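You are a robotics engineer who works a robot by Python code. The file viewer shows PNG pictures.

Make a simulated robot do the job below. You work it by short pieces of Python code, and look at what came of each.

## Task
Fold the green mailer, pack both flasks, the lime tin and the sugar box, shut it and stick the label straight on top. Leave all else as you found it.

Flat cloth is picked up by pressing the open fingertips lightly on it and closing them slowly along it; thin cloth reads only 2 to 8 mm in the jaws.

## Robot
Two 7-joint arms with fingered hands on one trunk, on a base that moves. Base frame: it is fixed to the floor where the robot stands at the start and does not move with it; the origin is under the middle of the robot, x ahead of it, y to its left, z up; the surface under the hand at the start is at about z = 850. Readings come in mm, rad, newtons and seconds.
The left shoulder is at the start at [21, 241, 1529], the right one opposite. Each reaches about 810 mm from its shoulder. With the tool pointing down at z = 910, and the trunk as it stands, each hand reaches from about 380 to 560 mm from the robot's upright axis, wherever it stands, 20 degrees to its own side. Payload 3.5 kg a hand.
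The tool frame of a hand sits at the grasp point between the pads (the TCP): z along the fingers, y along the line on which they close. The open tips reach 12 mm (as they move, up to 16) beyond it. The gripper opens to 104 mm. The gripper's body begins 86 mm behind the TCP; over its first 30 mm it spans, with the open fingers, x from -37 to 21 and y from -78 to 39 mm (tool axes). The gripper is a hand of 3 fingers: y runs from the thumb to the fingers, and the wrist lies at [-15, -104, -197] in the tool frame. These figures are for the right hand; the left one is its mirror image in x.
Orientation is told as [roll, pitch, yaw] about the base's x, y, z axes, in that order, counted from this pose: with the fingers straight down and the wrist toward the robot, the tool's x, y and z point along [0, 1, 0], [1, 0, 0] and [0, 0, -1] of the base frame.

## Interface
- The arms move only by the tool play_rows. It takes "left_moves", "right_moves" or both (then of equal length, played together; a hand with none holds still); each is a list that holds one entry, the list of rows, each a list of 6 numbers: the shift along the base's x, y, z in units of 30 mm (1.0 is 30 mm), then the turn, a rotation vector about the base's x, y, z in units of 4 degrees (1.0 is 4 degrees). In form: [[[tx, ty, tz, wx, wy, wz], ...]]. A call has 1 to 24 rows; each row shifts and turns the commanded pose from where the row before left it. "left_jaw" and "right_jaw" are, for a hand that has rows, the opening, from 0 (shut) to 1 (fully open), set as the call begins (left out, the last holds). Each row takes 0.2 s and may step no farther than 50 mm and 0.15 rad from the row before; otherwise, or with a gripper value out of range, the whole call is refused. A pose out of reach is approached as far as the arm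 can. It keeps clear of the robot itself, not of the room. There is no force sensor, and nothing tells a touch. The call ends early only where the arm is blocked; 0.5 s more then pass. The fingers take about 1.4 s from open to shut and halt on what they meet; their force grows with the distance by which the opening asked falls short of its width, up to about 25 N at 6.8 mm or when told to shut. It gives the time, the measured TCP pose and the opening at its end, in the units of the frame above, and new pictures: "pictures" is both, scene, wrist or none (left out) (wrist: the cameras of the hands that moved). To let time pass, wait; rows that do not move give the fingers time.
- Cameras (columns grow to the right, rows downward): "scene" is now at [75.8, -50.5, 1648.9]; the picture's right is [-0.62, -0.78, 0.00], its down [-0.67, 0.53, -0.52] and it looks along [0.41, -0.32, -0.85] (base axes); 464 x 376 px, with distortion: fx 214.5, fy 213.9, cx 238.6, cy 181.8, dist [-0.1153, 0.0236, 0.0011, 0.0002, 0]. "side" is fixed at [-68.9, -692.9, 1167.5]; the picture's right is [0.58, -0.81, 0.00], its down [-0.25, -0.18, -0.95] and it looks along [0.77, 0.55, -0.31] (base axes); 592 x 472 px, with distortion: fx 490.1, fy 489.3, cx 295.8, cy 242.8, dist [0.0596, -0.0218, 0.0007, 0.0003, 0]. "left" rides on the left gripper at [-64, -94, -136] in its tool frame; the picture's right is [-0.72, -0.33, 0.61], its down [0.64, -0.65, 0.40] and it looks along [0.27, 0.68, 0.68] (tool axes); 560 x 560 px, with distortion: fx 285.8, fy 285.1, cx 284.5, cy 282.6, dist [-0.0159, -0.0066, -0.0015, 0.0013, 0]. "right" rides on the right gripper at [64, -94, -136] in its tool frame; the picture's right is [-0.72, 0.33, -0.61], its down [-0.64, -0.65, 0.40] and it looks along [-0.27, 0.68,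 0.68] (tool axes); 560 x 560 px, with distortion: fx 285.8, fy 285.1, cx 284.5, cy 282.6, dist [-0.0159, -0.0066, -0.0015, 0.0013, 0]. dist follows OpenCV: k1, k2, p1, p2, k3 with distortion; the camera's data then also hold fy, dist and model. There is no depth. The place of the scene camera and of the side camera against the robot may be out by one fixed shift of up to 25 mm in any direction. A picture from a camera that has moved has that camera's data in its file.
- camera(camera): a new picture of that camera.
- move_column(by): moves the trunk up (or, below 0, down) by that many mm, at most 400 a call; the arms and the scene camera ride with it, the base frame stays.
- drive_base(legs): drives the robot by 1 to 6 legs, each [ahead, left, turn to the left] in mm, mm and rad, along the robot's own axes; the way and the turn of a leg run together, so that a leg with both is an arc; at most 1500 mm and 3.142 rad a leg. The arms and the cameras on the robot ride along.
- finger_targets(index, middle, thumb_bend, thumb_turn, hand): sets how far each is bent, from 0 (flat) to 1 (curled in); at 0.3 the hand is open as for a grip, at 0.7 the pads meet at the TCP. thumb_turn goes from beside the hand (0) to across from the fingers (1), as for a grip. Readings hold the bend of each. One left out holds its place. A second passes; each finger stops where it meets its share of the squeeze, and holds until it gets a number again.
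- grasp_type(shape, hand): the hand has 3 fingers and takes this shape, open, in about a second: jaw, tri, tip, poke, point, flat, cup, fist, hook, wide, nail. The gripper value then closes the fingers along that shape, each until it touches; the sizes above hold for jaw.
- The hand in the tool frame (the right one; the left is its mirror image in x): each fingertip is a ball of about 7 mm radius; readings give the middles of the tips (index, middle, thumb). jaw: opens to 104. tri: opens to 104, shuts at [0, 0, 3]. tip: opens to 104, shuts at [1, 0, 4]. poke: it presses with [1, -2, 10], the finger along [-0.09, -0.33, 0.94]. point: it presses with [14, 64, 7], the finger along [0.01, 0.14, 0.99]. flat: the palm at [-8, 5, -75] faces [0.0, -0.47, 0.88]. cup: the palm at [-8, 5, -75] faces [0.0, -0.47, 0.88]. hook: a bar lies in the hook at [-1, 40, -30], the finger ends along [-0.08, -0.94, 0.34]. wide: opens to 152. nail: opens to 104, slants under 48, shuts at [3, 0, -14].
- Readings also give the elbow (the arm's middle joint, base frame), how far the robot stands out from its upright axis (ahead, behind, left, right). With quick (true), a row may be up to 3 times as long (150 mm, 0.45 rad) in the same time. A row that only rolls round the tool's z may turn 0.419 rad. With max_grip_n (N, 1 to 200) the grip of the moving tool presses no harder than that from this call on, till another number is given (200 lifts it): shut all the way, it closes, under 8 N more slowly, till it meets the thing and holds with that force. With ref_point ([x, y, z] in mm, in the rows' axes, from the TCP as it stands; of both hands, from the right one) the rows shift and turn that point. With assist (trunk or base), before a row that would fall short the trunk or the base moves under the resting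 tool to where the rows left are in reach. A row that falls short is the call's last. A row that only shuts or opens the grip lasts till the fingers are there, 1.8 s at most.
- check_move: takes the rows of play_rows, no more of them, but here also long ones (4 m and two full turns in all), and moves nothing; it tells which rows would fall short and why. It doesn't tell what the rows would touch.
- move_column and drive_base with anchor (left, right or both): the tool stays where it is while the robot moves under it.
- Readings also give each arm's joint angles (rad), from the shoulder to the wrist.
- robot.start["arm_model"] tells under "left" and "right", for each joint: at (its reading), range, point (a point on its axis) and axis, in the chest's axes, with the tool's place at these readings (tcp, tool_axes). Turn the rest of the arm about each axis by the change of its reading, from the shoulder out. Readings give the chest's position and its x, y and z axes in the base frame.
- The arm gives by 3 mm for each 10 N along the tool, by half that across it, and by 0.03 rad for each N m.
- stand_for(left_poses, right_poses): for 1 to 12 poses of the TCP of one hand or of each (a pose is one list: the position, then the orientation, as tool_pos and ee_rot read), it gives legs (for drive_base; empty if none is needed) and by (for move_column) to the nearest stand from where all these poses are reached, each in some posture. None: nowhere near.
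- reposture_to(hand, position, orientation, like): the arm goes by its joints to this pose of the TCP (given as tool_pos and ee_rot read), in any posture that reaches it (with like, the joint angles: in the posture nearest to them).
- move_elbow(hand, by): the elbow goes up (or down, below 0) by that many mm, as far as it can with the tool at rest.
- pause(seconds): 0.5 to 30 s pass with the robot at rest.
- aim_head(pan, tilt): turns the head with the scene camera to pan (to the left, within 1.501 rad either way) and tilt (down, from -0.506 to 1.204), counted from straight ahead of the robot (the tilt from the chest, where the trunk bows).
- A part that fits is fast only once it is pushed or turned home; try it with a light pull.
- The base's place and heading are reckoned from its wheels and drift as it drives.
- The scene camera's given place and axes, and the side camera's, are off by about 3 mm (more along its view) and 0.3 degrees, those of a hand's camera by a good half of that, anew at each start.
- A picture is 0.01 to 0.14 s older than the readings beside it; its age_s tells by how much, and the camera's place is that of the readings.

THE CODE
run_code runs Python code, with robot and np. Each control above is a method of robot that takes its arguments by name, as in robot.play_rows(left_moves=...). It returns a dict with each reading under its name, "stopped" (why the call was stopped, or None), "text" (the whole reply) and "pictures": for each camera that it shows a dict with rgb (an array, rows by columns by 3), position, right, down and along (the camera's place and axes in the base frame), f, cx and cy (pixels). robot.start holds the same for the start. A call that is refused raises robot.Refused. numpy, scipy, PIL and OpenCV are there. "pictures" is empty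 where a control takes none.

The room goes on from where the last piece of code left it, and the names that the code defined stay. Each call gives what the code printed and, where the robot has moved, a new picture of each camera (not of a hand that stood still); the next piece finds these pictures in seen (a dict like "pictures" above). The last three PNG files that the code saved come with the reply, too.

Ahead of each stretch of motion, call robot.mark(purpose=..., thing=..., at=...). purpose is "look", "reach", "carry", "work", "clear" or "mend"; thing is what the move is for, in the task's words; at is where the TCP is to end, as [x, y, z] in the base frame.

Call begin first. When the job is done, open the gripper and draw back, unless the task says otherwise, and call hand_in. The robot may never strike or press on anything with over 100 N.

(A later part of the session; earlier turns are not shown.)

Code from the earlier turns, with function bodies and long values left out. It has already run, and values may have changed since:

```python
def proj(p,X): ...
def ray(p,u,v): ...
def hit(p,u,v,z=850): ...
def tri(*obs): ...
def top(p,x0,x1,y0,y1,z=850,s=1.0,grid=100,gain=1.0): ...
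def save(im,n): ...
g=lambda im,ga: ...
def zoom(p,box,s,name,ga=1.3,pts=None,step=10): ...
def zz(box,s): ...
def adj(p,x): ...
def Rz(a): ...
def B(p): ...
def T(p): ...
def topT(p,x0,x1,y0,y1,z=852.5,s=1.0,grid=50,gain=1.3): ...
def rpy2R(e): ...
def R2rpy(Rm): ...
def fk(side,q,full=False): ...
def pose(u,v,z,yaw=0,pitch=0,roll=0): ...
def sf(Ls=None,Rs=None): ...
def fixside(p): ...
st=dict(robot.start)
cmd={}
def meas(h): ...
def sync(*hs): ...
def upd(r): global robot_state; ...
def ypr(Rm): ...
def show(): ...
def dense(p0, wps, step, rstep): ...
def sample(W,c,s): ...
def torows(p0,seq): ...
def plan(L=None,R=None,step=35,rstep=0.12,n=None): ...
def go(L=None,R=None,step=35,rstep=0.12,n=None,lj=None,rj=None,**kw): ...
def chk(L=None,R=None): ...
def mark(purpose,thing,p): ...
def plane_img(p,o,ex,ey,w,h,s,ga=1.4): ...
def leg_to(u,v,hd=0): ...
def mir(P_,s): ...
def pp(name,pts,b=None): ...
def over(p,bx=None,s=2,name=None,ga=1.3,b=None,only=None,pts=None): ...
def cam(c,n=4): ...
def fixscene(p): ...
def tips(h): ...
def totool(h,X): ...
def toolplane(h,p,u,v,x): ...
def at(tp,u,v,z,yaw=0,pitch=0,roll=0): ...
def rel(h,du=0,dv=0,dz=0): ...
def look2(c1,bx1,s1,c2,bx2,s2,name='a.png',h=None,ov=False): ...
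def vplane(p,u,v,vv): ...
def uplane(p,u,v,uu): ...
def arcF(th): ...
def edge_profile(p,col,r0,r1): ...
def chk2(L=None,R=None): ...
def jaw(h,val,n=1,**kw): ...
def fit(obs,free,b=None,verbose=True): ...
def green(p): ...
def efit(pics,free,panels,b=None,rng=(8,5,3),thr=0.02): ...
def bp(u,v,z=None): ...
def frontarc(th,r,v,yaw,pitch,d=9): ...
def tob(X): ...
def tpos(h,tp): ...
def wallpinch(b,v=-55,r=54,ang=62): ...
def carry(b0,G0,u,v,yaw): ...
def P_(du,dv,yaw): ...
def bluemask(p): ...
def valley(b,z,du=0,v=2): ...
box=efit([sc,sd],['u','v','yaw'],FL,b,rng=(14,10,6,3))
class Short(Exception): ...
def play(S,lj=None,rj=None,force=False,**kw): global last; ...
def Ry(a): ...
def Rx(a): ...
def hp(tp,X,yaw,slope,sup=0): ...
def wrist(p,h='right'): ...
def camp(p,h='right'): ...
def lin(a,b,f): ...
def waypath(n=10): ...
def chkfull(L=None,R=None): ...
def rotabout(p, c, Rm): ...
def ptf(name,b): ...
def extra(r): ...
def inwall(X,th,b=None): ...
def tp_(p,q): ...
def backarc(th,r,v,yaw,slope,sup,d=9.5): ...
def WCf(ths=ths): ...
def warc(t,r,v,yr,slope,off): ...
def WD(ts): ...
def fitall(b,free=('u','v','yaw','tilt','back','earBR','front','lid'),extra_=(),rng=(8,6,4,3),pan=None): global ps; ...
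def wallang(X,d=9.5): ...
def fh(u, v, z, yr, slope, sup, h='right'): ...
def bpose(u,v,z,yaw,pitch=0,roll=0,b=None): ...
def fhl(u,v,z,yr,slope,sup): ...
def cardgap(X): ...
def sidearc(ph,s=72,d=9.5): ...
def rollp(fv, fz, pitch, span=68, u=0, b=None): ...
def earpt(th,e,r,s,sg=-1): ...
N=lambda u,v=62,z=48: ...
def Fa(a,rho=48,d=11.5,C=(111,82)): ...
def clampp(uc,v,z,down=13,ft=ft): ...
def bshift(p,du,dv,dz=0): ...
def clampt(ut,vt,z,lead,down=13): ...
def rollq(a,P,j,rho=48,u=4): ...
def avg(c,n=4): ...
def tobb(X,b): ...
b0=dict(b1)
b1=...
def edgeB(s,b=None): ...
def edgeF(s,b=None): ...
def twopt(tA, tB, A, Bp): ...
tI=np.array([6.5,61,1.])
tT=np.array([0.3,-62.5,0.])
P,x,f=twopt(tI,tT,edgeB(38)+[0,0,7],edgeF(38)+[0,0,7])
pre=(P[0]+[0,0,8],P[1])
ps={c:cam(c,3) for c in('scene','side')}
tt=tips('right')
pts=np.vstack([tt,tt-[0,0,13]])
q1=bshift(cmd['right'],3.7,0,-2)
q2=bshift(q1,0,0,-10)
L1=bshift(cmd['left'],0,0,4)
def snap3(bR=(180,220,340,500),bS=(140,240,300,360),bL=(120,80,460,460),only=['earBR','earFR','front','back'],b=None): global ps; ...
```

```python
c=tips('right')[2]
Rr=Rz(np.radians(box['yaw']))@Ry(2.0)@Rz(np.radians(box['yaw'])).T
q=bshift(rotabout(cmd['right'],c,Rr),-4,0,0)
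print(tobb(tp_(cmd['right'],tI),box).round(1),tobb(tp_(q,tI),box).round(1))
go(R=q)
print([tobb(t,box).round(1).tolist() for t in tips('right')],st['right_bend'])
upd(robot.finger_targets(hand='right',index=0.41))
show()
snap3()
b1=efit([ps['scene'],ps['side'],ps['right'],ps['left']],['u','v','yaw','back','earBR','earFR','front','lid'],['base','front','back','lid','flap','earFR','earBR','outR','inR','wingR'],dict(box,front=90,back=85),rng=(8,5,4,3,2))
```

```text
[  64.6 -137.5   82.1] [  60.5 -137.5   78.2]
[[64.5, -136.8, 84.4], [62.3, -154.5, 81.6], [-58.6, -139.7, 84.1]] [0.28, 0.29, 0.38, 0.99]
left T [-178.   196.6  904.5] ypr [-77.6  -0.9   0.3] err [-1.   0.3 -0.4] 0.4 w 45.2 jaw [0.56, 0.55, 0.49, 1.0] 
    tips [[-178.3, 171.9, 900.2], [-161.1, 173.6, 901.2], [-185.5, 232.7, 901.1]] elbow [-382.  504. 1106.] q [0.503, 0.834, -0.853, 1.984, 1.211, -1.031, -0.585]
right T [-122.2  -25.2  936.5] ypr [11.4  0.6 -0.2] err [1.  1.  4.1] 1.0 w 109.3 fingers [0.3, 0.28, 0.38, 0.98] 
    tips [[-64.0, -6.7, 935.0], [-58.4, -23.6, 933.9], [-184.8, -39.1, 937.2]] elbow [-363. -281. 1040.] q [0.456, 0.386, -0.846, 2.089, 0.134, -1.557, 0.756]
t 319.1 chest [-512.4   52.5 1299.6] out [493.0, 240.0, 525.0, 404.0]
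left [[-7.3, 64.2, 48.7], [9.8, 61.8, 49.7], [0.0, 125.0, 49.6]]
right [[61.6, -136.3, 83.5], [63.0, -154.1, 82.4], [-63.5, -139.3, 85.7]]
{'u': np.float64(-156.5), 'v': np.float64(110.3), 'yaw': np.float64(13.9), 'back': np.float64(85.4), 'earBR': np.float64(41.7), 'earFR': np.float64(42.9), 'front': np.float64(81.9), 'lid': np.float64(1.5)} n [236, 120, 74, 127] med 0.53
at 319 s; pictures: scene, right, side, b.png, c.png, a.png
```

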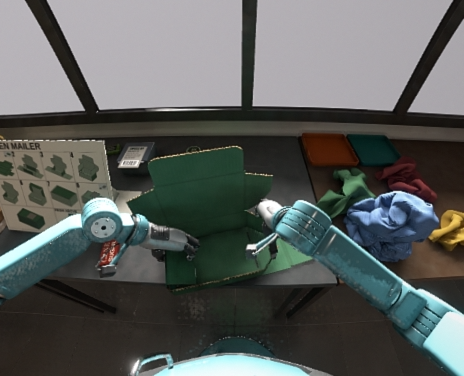

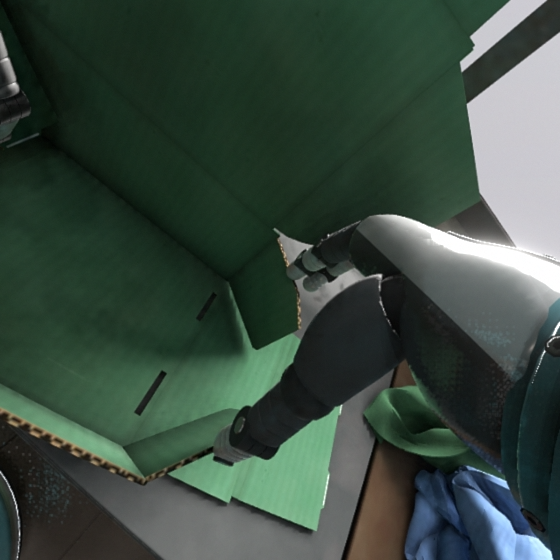

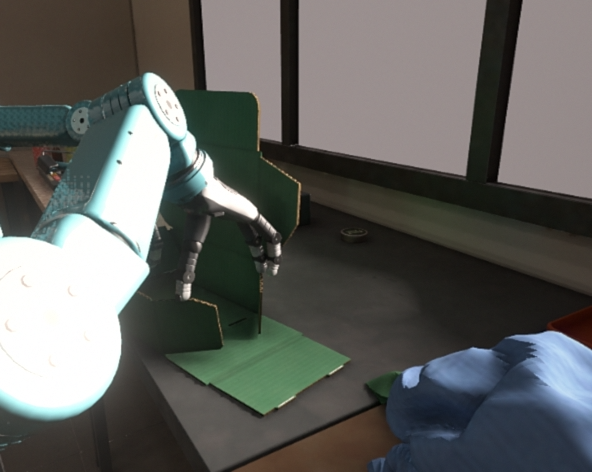

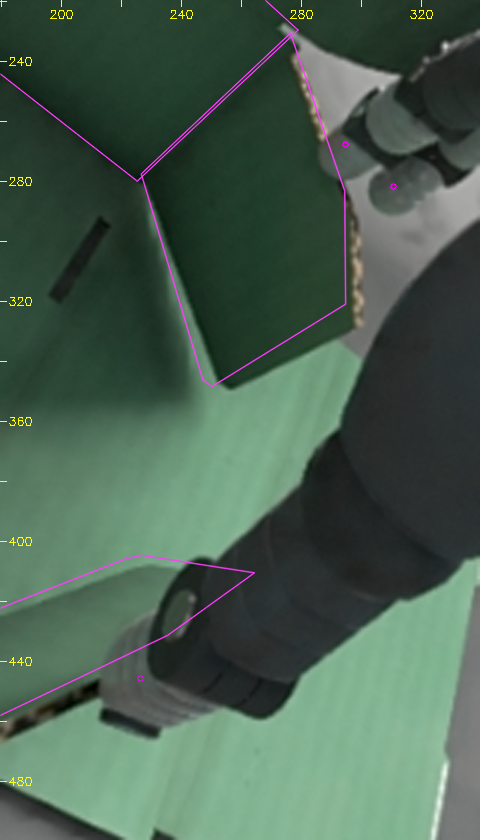

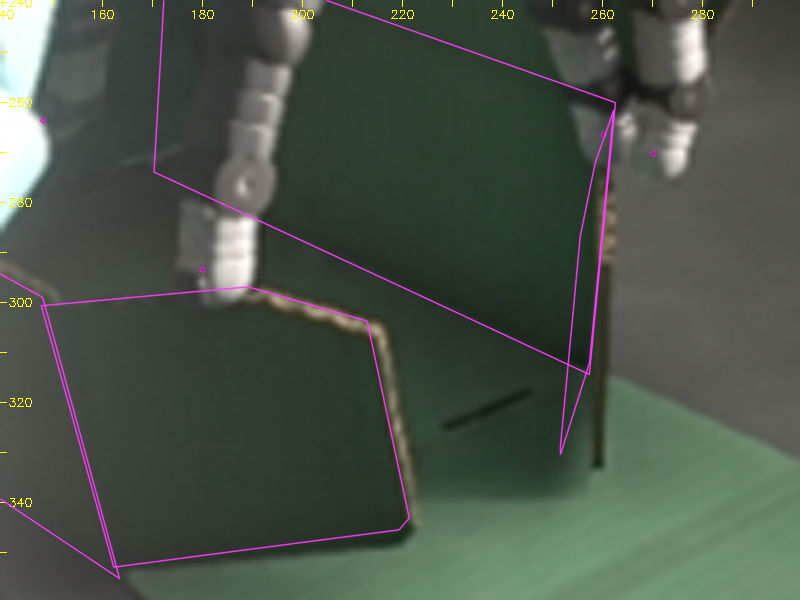

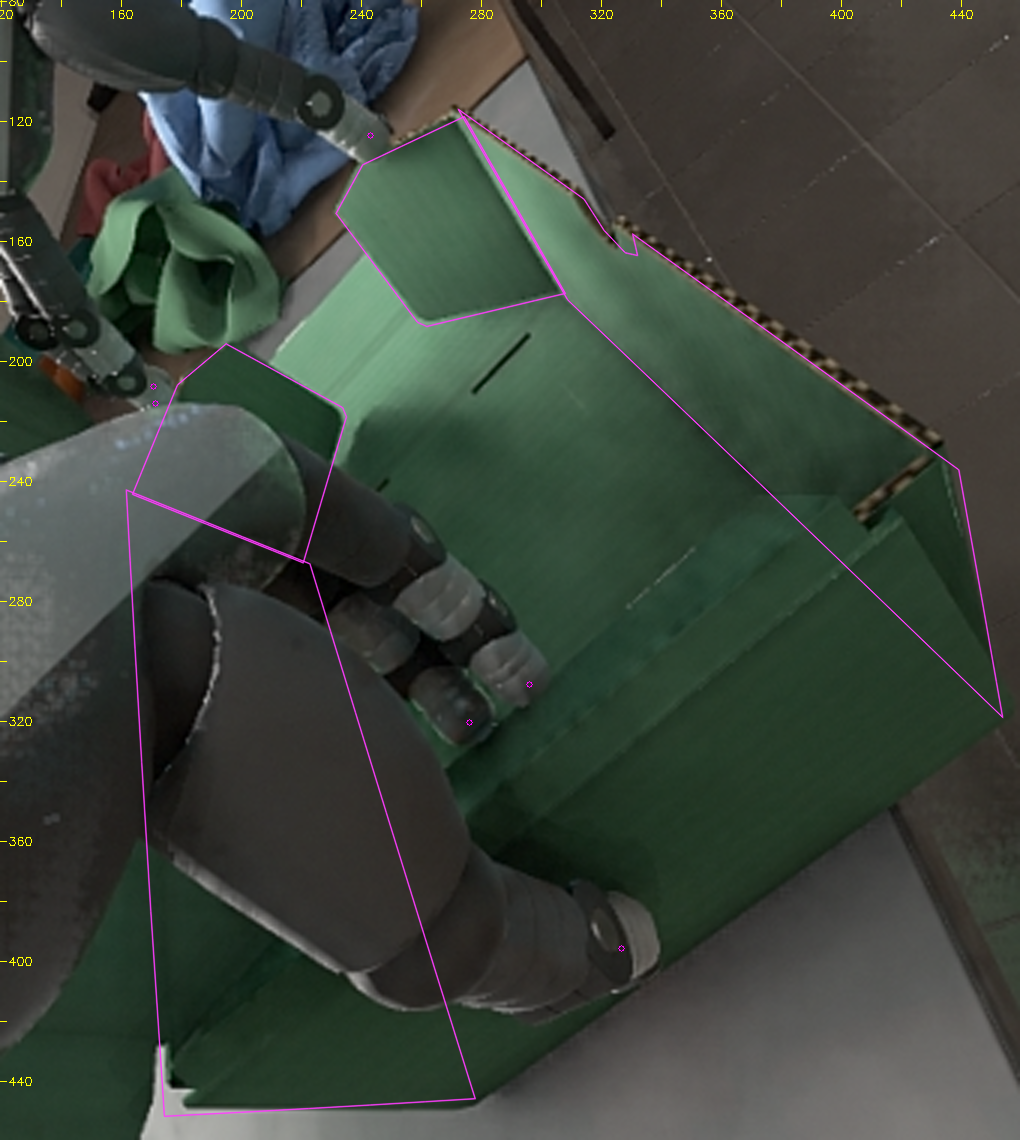

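```python
jaw('right',0.6,n=2,max_grip_n=200)
show()
snap3()
b1=efit([ps['scene'],ps['side'],ps['right'],ps['left']],['u','v','yaw','back','earBR','earFR','front','lid'],['base','front','back','lid','flap','earFR','earBR','outR','inR','wingR'],dict(box,front=87,back=87,earBR=45,earFR=45),rng=(8,5,4,3,2))
```

```text
left T [-178.1  196.6  904.6] ypr [-77.6  -0.9   0.3] err [-1.1  0.3 -0.3] 0.4 w 45.2 jaw [0.56, 0.55, 0.49, 1.0] 
    tips [[-178.4, 171.9, 900.3], [-161.2, 173.5, 901.3], [-185.6, 232.7, 901.2]] elbow [-382.  504. 1106.] q [0.504, 0.834, -0.853, 1.984, 1.211, -1.031, -0.585]
right T [-123.   -26.2  936.7] ypr [11.4  0.6 -0.2] err [0.2 0.1 4.3] 1.0 w 99.4 wide [0.31, 0.35, 0.31, 0.98] 
    tips [[-68.0, -9.1, 933.2], [-68.8, -26.3, 932.1], [-180.0, -38.3, 935.0]] elbow [-362. -279. 1037.] q [0.457, 0.386, -0.845, 2.091, 0.138, -1.56, 0.756]
t 320.0 chest [-512.5   52.5 1299.7] out [490.0, 240.0, 525.0, 404.0]
left [[-7.4, 64.2, 48.8], [9.7, 61.7, 49.8], [-0.1, 125.0, 49.7]]
right [[57.1, -137.7, 81.7], [52.3, -154.2, 80.6], [-58.6, -139.7, 83.5]]
{'u': np.float64(-156.3), 'v': np.float64(109.8), 'yaw': np.float64(13.9), 'back': np.float64(86.7), 'earBR': np.float64(42.3), 'earFR': np.float64(44.2), 'front': np.float64(87.5), 'lid': np.float64(0.9)} n [229, 118, 81, 135] med 0.53
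at 320 s; pictures: scene, right, side, b.png, c.png, a.png
```

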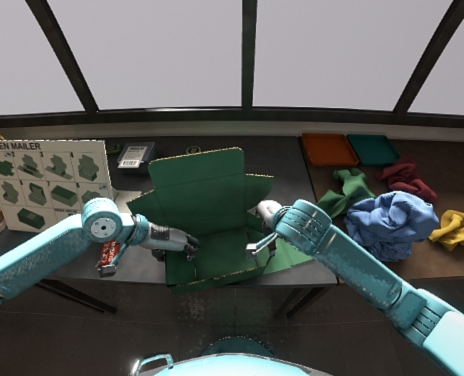

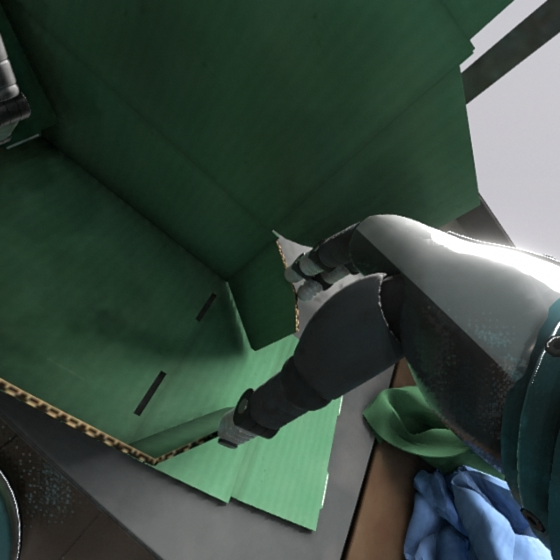

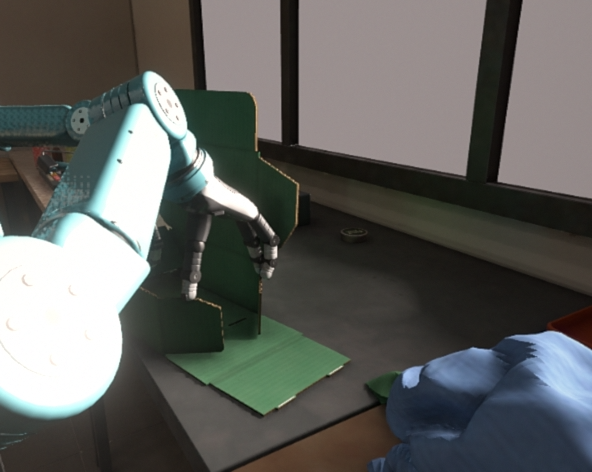

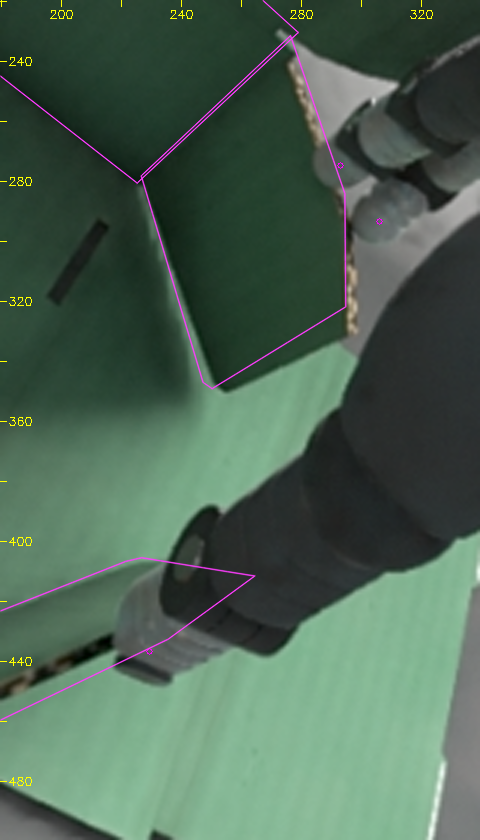

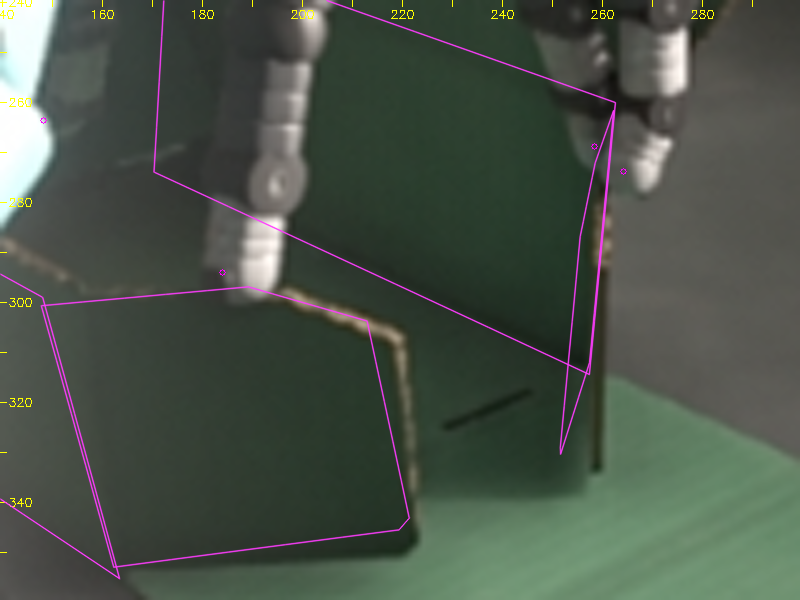

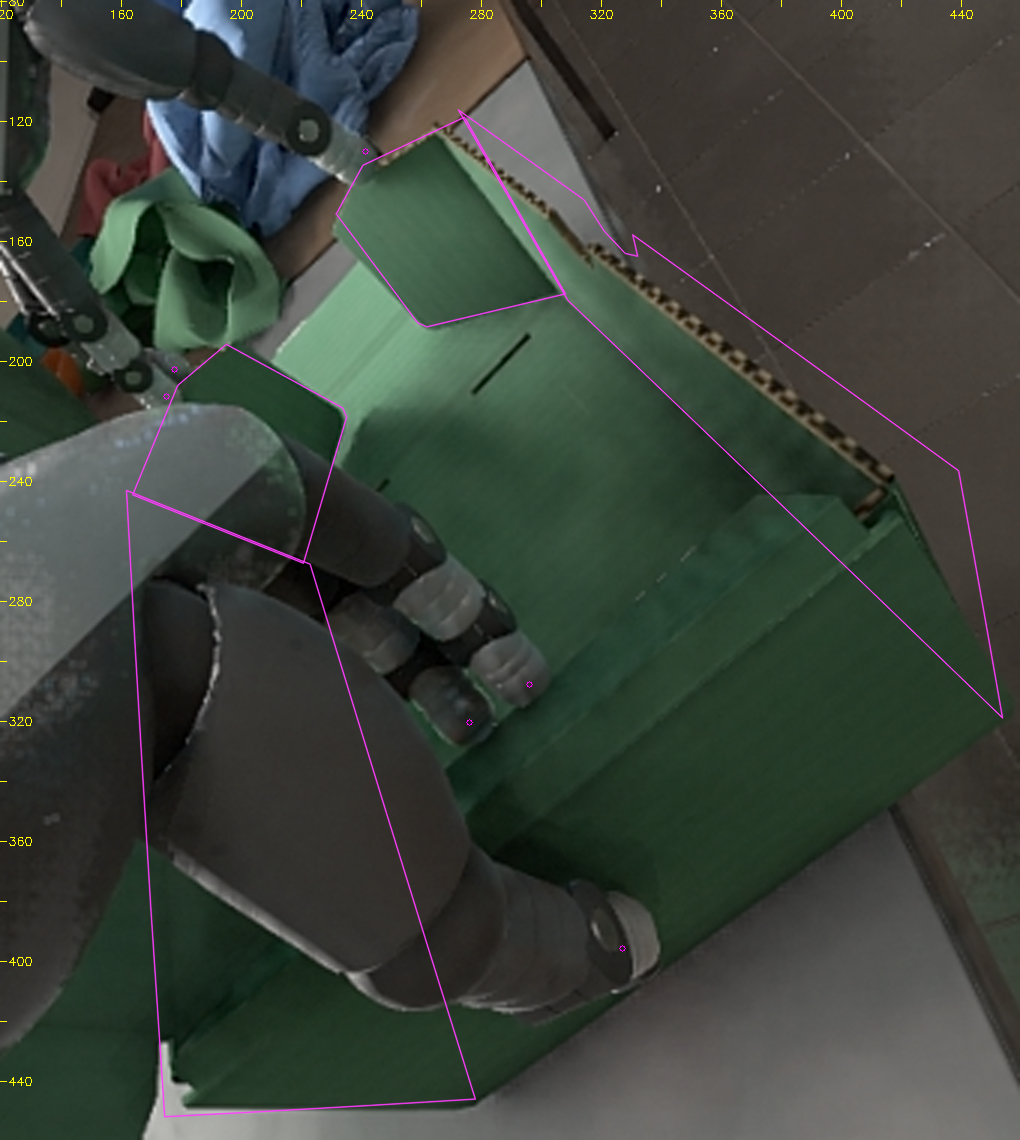

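```python
box.update({k:float(b1[k]) for k in('u','v','yaw','back','front','earBR','earFR','lid')})
print(tobb(T(cmd['left'][0]),box).round(1))
pA=bpose(2,104,851.5+47,-90);pB=bpose(2,111,851.5+45,-90)
mark('work','green mailer left inner wall',pB)
go(L=pA,n=2,lj=0.25,max_grip_n=20)
show()
snap3(bL=(160,160,500,500))
```

```text
[ 0.6 88.9 53.4]
left T [-179.8  211.3  897.8] ypr [-75.9   0.3   0.1] err [-0.5  0.1 -0.7] 0.4 w 25.0 jaw [0.71, 0.66, 0.58, 1.0] 
    tips [[-183.3, 202.5, 896.6], [-165.3, 200.3, 896.4], [-183.8, 228.8, 896.9]] elbow [-390.  509. 1113.] q [0.48, 0.869, -0.848, 1.99, 1.197, -1.018, -0.572]
right T [-122.7  -26.2  936.7] ypr [11.4  0.4 -0.1] err [0.6 0.1 4.3] 1.2 w 87.4 wide [0.35, 0.38, 0.37, 1.0] 
    tips [[-73.9, -11.4, 932.1], [-72.6, -27.8, 932.2], [-163.9, -36.2, 932.2]] elbow [-362. -278. 1038.] q [0.456, 0.386, -0.846, 2.091, 0.134, -1.555, 0.756]
t 321.2 chest [-512.4   52.6 1299.6] out [489.0, 240.0, 533.0, 404.0]
left [[-4.0, 96.5, 45.1], [12.9, 90.0, 44.9], [1.8, 122.1, 45.4]]
right [[50.9, -137.5, 80.6], [48.2, -153.7, 80.7], [-42.4, -140.0, 80.7]]
at 321 s; pictures: scene, right, left, side, b.png, c.png, a.png
```

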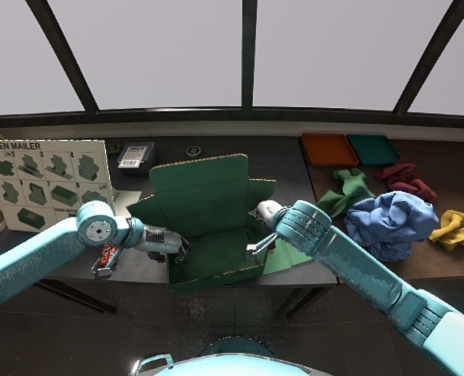

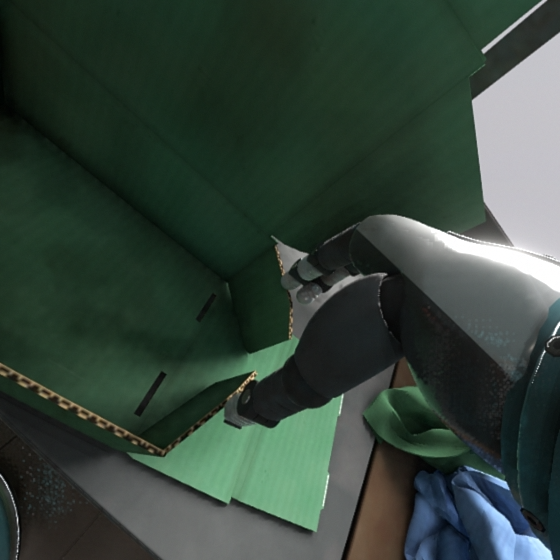

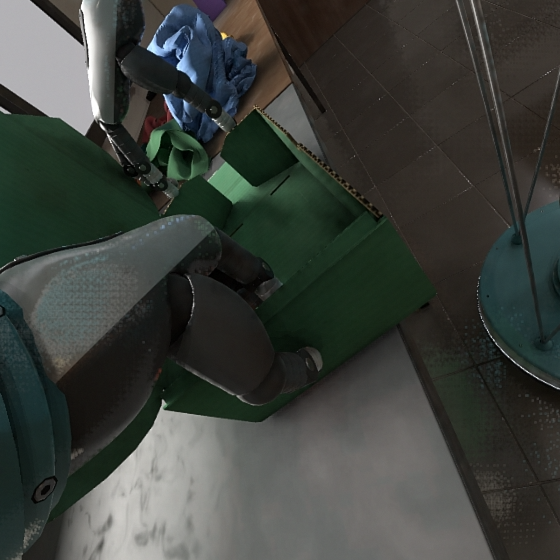

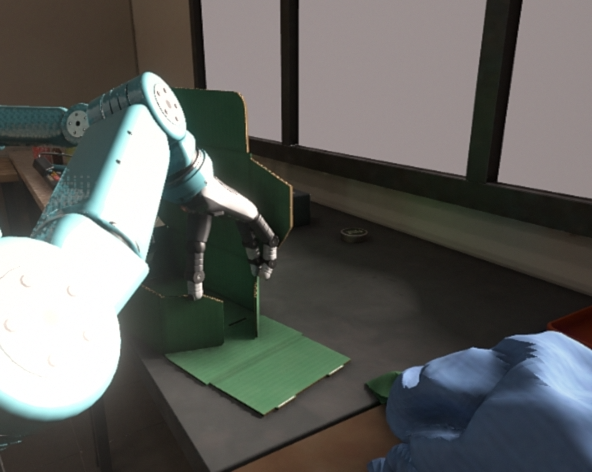

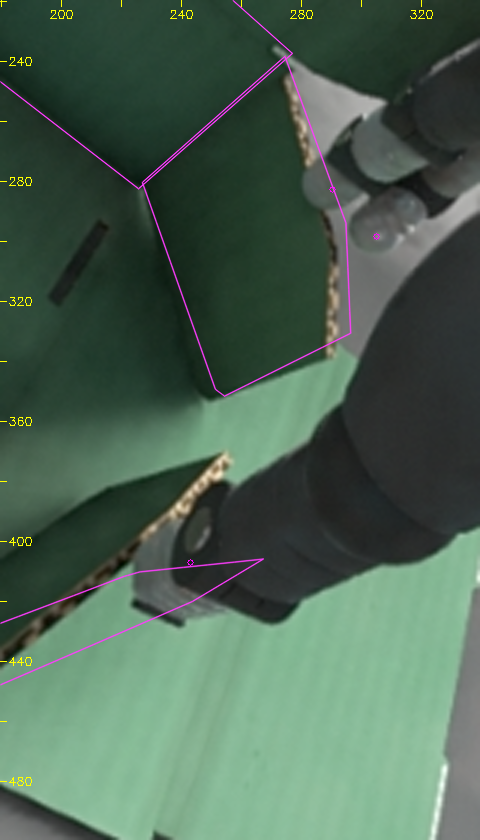

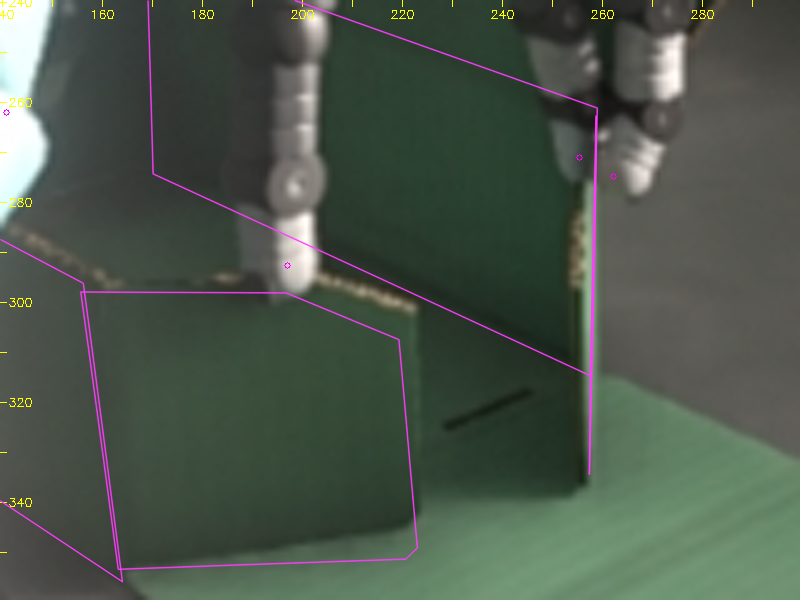

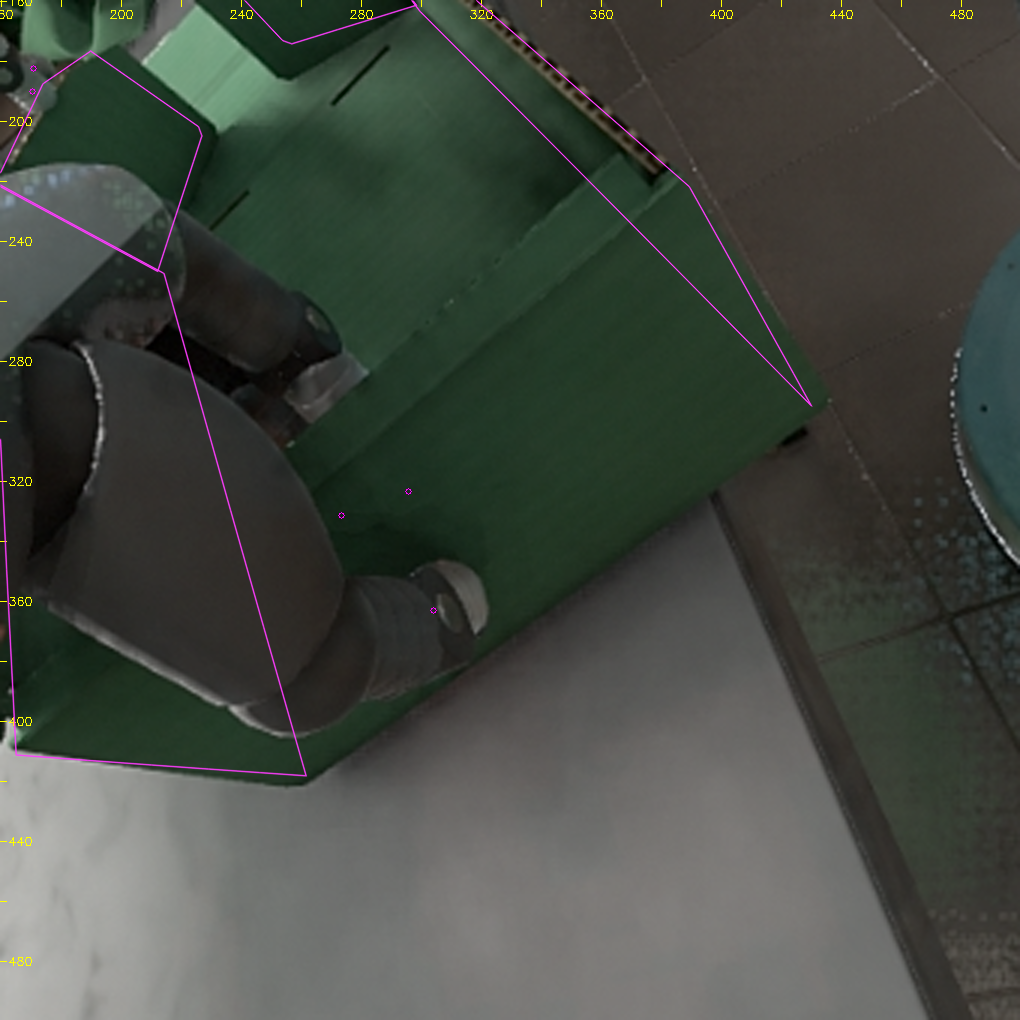

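```python
go(L=pB,n=3,lj=0.0,max_grip_n=25)
print(last['text'][:600])
show()
snap3(bL=(160,160,500,500))
zoom(ps['scene'],(130,200,290,310),6,'b.png',1.6)
```

```text
t: 322.5
left_tool_pos: [383.6, -65.2, 894.9]
left_ee_rot: [0.002, 0.002, -1.712]
left_width: 6.7
left_shape: jaw
left_bend: [0.71, 0.71, 0.63, 1.0]
left_fingertips: [[-5.6, 4.8, 3.0], [10.3, 4.6, 3.1], [0.2, -13.1, 1.9]]
left_joint angles: [0.469, 0.885, -0.843, 1.986, 1.216, -1.002, -0.593]
left_elbow: [299.2, 288.4, 1114.1]
right_tool_pos: [346.9, -311.4, 935.9]
right_ee_rot: [-0.003, 0.004, -0.184]
right_width: 90.9
right_shape: wide
right_bend: [0.35, 0.36, 0.34, 0.98]
right_fingertips: [[5.1, 52.6, 3.0], [-11.2, 52.2, 4.0], [-0.1, -51.5, 4.0]]
right_joint angles: [0.452, 0.387, -0.848, 2
left T [-181.   215.9  894.9] ypr [-76.1   0.1   0.1] err [-0.  -2.2 -1.6] 0.2 w 6.7 jaw [0.71, 0.71, 0.63, 1.0] 
    tips [[-185.2, 209.9, 891.9], [-169.9, 214.0, 891.8], [-183.9, 228.7, 893.0]] elbow [-392.  512. 1114.] q [0.469, 0.885, -0.843, 1.986, 1.216, -1.002, -0.593]
right T [-122.8  -26.1  935.9] ypr [11.5  0.2 -0.2] err [0.5 0.2 3.5] 1.4 w 90.9 wide [0.35, 0.36, 0.34, 0.98] 
    tips [[-72.2, -10.7, 932.7], [-69.4, -26.7, 931.7], [-173.2, -36.4, 932.1]] elbow [-367. -282. 1040.] q [0.452, 0.387, -0.848, 2.093, 0.129, -1.552, 0.759]
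t 322.5 chest [-512.4   52.2 1299.6] out [489.0, 240.0, 536.0, 405.0]
left [[-4.1, 104.1, 40.4], [11.8, 104.3, 40.3], [1.6, 122.0, 41.5]]
right [[52.7, -137.1, 81.2], [51.7, -153.4, 80.2], [-51.5, -138.0, 80.6]]
at 323 s; pictures: scene, left, side, c.png, a.png, b.png
```

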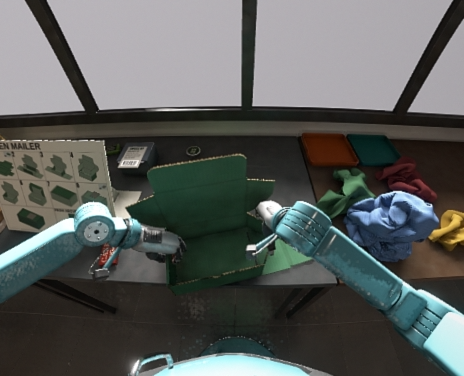

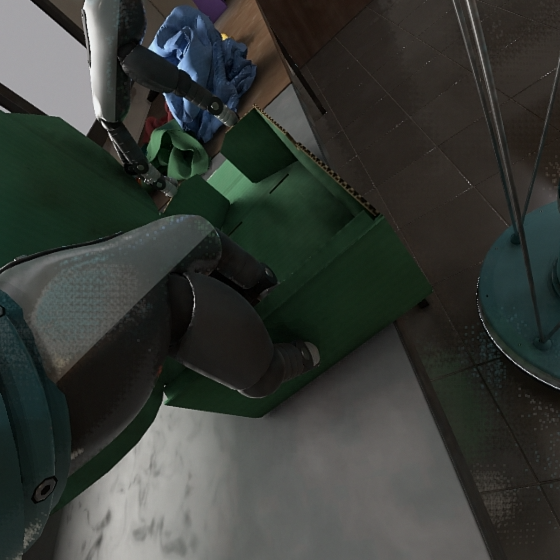

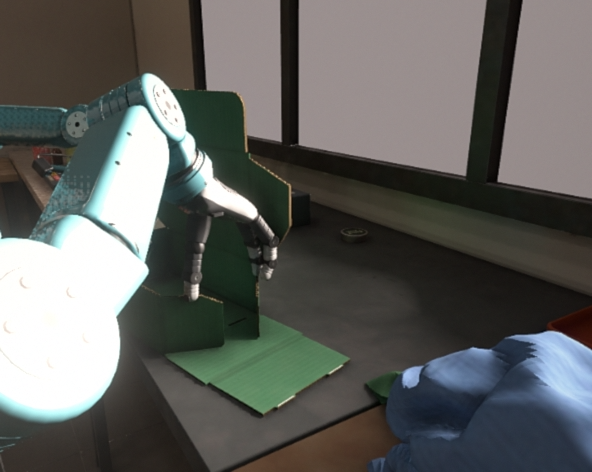

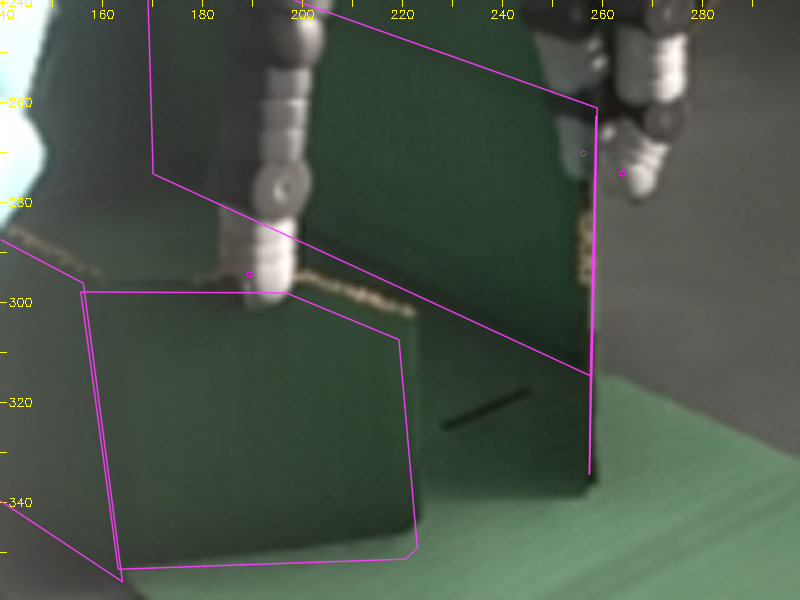

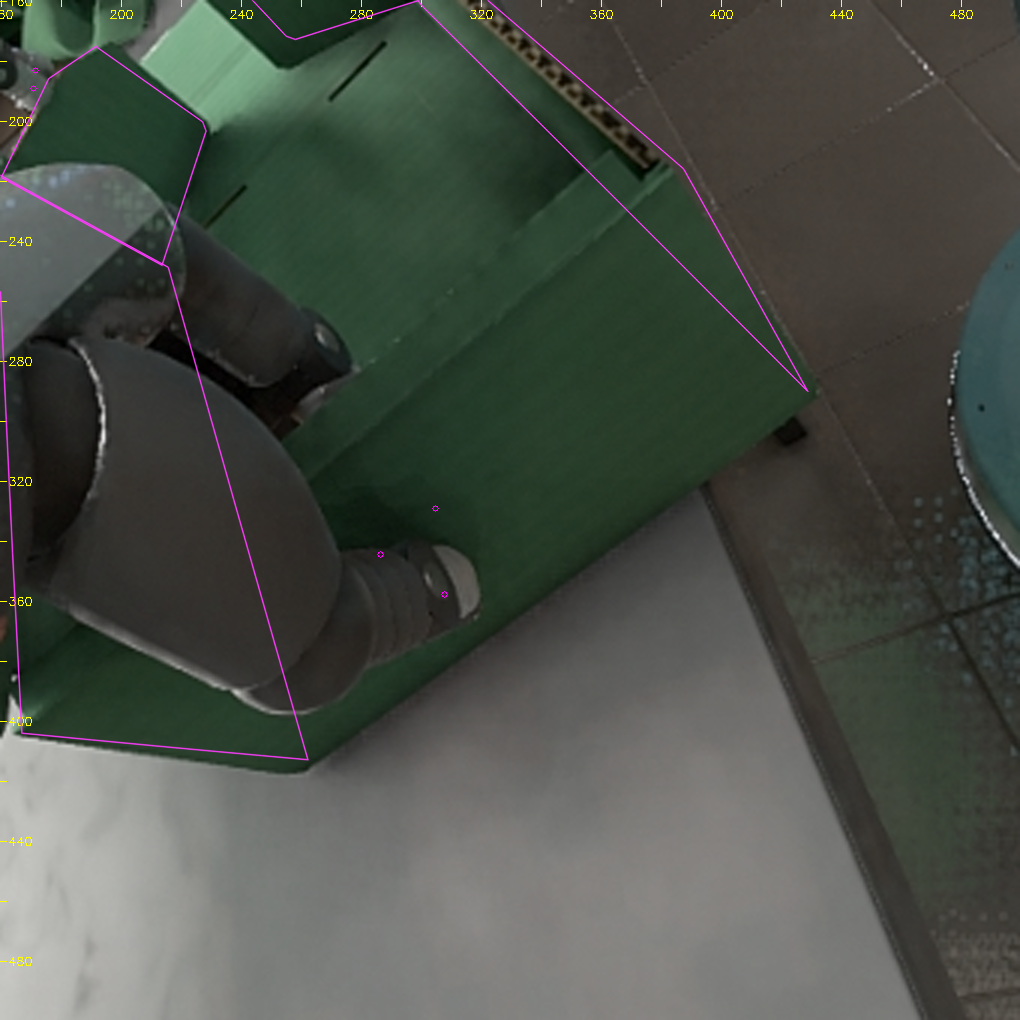

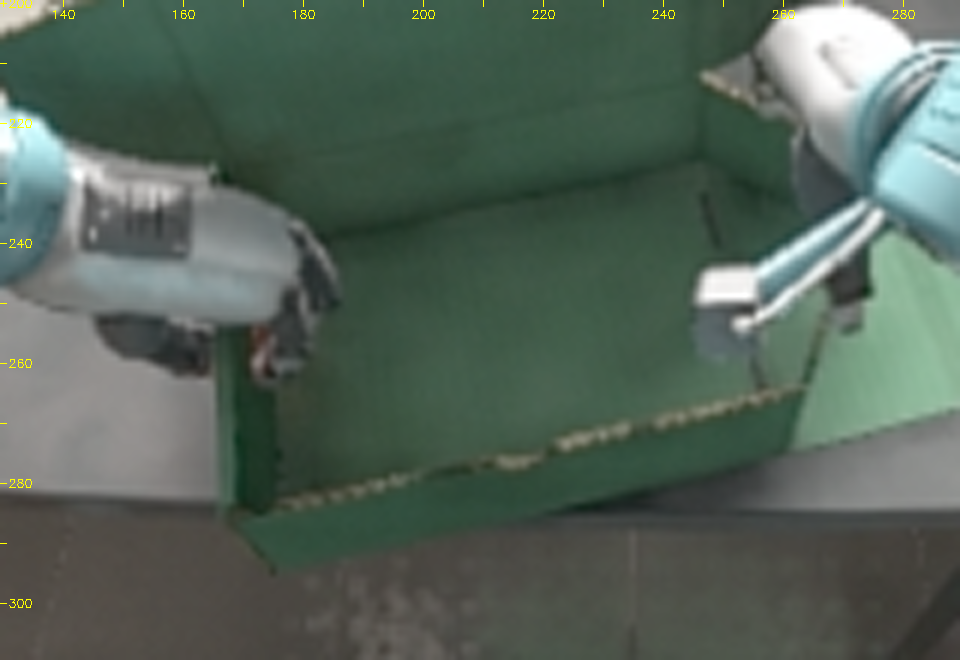

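```python
print(last['text'][600:])
print([k for k in last.keys()])
pD=bshift(cmd['left'],0,0,-6)
play({'left':[bshift(cmd['left'],0,0,-3),pD,pD]})
print(last['text'][-400:])
show()
ps={c:cam(c,4) for c in('scene','side')}
for c in ('left','right'): ps[c]=cam(c,2)
zoom(ps['scene'],(150,210,210,300),12,'b.png',2.0)
zoom(ps['left'],(240,170,460,420),4,'a.png',1.8)
zoom(ps['right'],(0,60,160,300),4,'c.png',2.2)
```

```text
.093, 0.129, -1.552, 0.759]
right_elbow: [24.5, -457.1, 1039.8]
left joints allow a turn about the tool's z of: [3.142, -2.443]
trunk travel left (down, up): [-394.0, 360.0]
robot x, y, heading: [-6.7, -81.7, -0.383]
stands out: [489.0, 240.0, 536.0, 405.0]
chest position: [15.0, -92.9, 1299.6]
chest axes: [[0.9266, -0.3704, -0.0645], [0.3712, 0.9285, 0.0002], [0.0598, -0.0242, 0.9979]]
head pan, tilt: [0.002, 0.85]
['stopped', 'text', 't', 'left_tool_pos', 'left_ee_rot', 'left_width', 'left_shape', 'left_bend', 'left_fingertips', 'left_joint angles', 'left_elbow', 'right_tool_pos', 'right_ee_rot', 'right_width', 'right_shape', 'right_bend', 'right_fingertips', 'right_joint angles', 'right_elbow', "left joints allow a turn about the tool's z of", 'trunk travel left (down, up)', 'robot x, y, heading', 'stands out', 'chest position', 'chest axes', 'head pan, tilt', 'pictures']
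, 0.757]
right_elbow: [24.5, -457.1, 1039.8]
left joints allow a turn about the tool's z of: [3.142, -2.443]
trunk travel left (down, up): [-394.0, 360.0]
robot x, y, heading: [-6.7, -81.6, -0.383]
stands out: [488.0, 240.0, 536.0, 405.0]
chest position: [14.8, -93.5, 1300.1]
chest axes: [[0.9267, -0.3704, -0.0642], [0.3711, 0.9286, 0.0003], [0.0595, -0.0241, 0.9979]]
head pan, tilt: [0.002, 0.85]
left T [-180.8  217.4  892.4] ypr [-76.1   0.    0.2] err [ 0.1 -0.7  1.9] 0.2 w 7.0 jaw [0.71, 0.71, 0.63, 1.0] 
    tips [[-185.7, 212.1, 889.6], [-169.1, 215.6, 891.1], [-183.8, 230.2, 890.5]] elbow [-393.  512. 1114.] q [0.464, 0.881, -0.845, 1.977, 1.216, -0.995, -0.604]
right T [-122.8  -25.2  935.7] ypr [11.3  0.1 -0.1] err [0.5 1.  3.3] 1.5 w 90.2 wide [0.35, 0.36, 0.36, 0.98] 
    tips [[-71.7, -9.0, 931.9], [-70.8, -25.4, 931.6], [-170.4, -34.5, 931.6]] elbow [-367. -282. 1040.] q [0.452, 0.387, -0.848, 2.093, 0.129, -1.55, 0.757]
t 323.7 chest [-512.3   51.5 1300.1] out [488.0, 240.0, 536.0, 405.0]
at 324 s; pictures: scene, left, side, b.png, a.png, c.png
```

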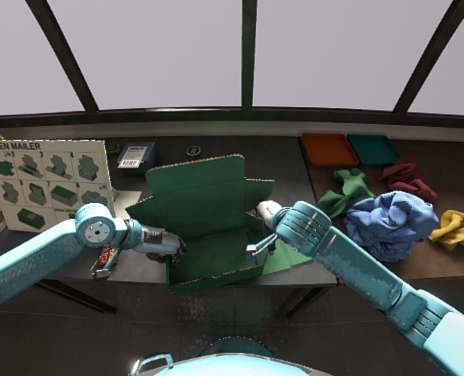

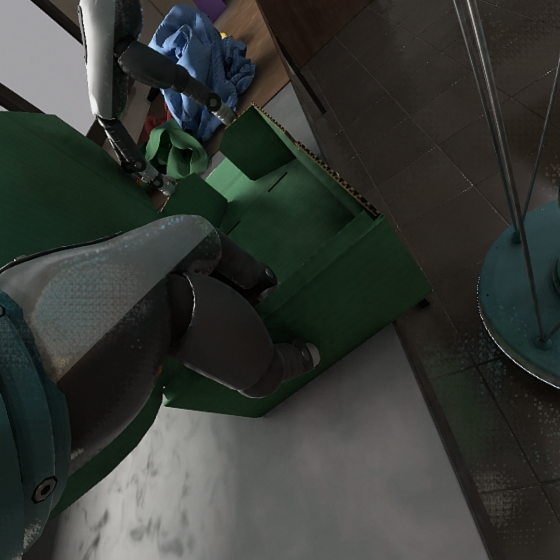

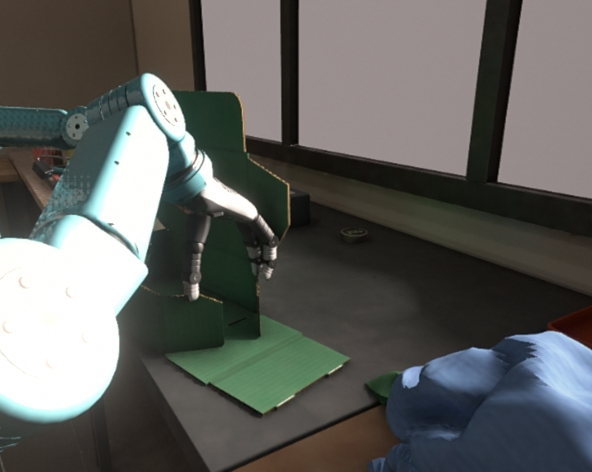

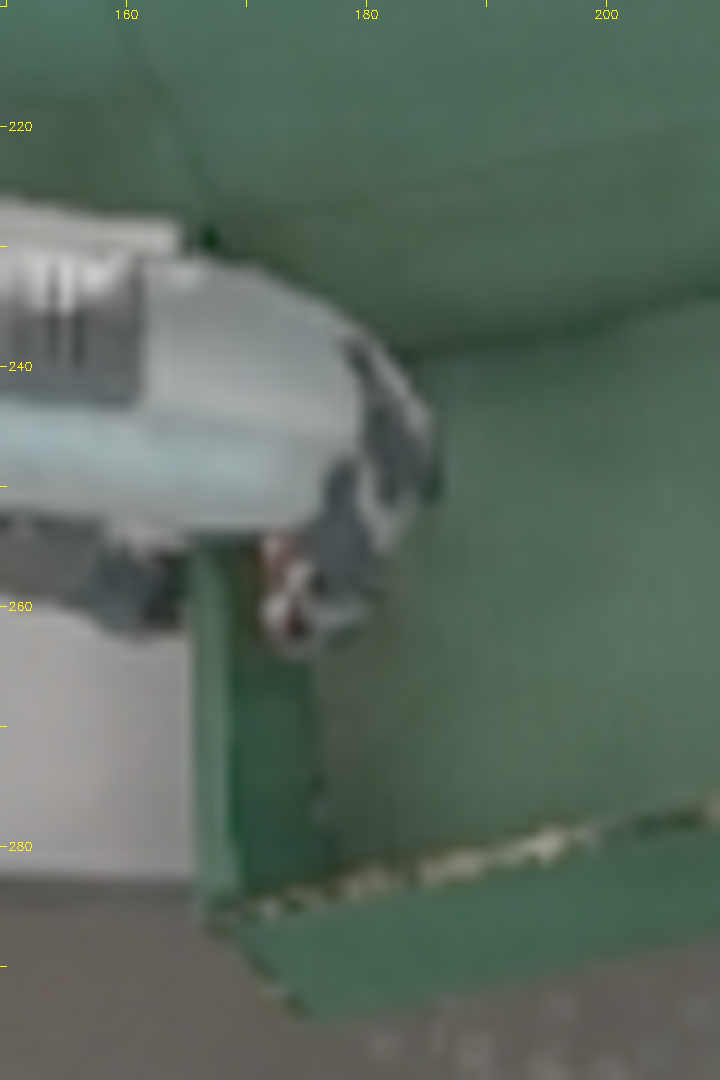

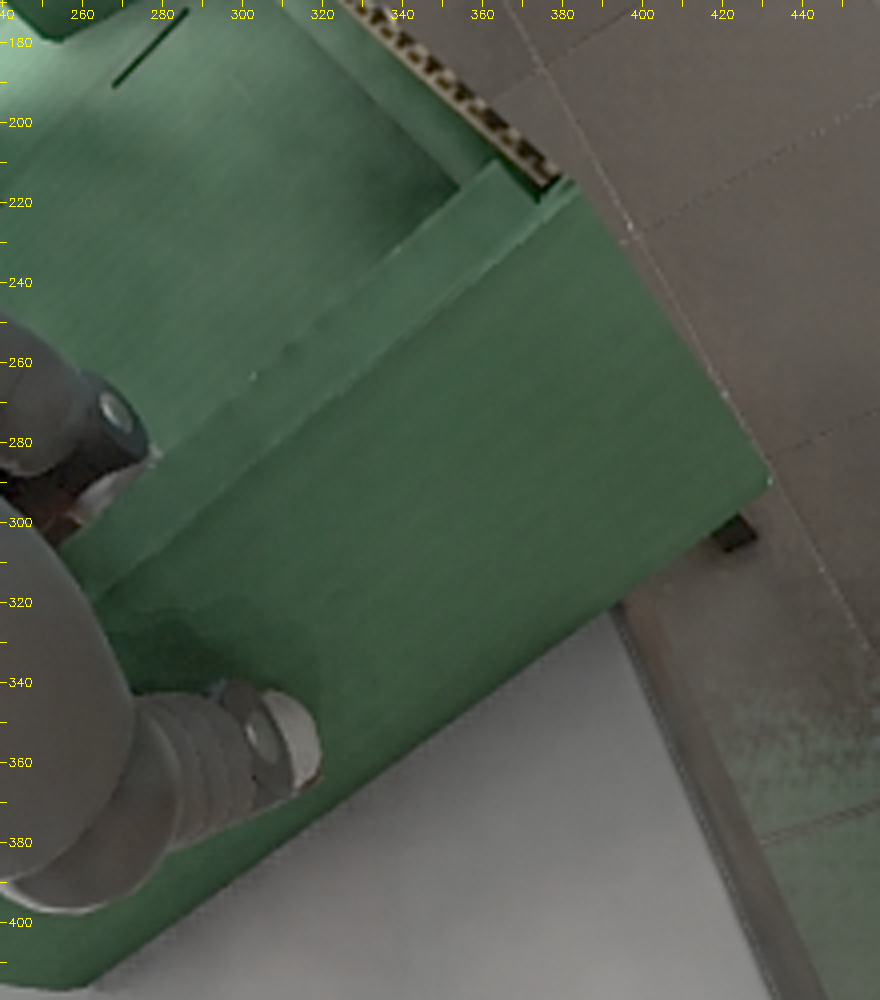

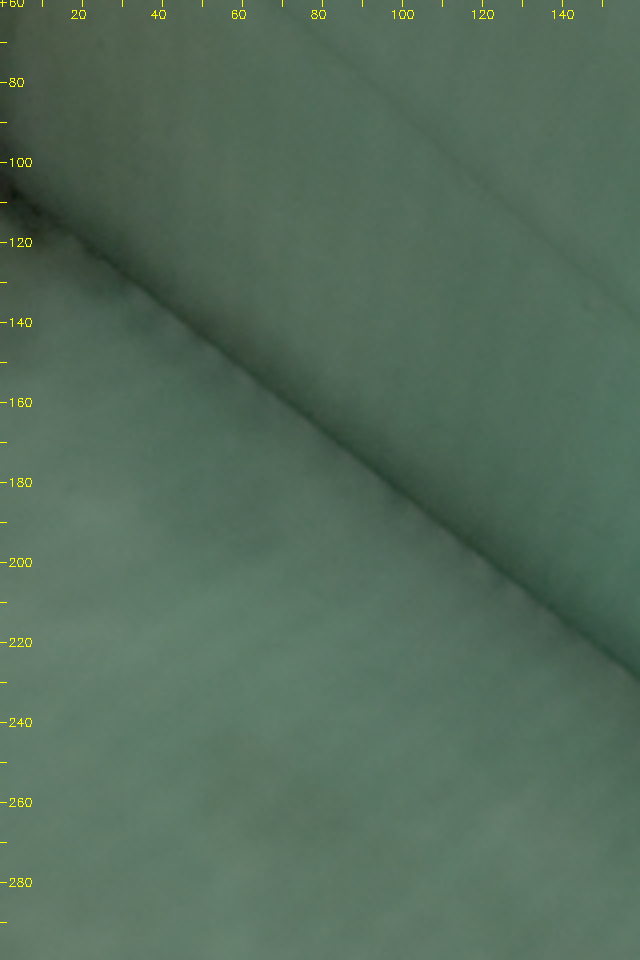

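```python
p0=ps
go(L=bshift(cmd['left'],0,-4,4),n=2,lj=0.3)
show()
ps={c:cam(c,4) for c in('scene','side')}
for c in ('left','right'): ps[c]=cam(c,2)
zoom(ps['scene'],(150,210,210,300),12,'b.png',2.0)
zoom(ps['left'],(240,170,460,420),4,'a.png',1.8)
print([tobb(t,box).round(1).tolist() for t in tips('left')])
```

```text
left T [-179.6  213.9  892.8] ypr [-76.1   0.2   0.1] err [ 0.4 -0.3 -1.7] 0.2 w 35.5 jaw [0.56, 0.55, 0.56, 1.0] 
    tips [[-179.6, 189.0, 887.3], [-163.1, 190.4, 888.9], [-185.3, 236.9, 889.8]] elbow [-393.  507. 1112.] q [0.473, 0.871, -0.846, 1.974, 1.211, -1.005, -0.597]
right T [-122.1  -25.8  935.7] ypr [11.3  0.3 -0.2] err [1.2 0.4 3.3] 1.3 w 90.4 wide [0.35, 0.35, 0.35, 0.98] 
    tips [[-71.1, -9.4, 932.7], [-68.7, -26.5, 931.9], [-173.5, -36.0, 932.9]] elbow [-367. -282. 1040.] q [0.452, 0.387, -0.848, 2.093, 0.129, -1.552, 0.759]
t 325.6 chest [-512.1   51.7 1300. ] out [489.0, 240.0, 534.0, 405.0]
[[-3.7, 82.4, 35.8], [12.7, 79.8, 37.4], [2.3, 130.3, 38.3]]
at 326 s; pictures: scene, left, side, b.png, a.png
```

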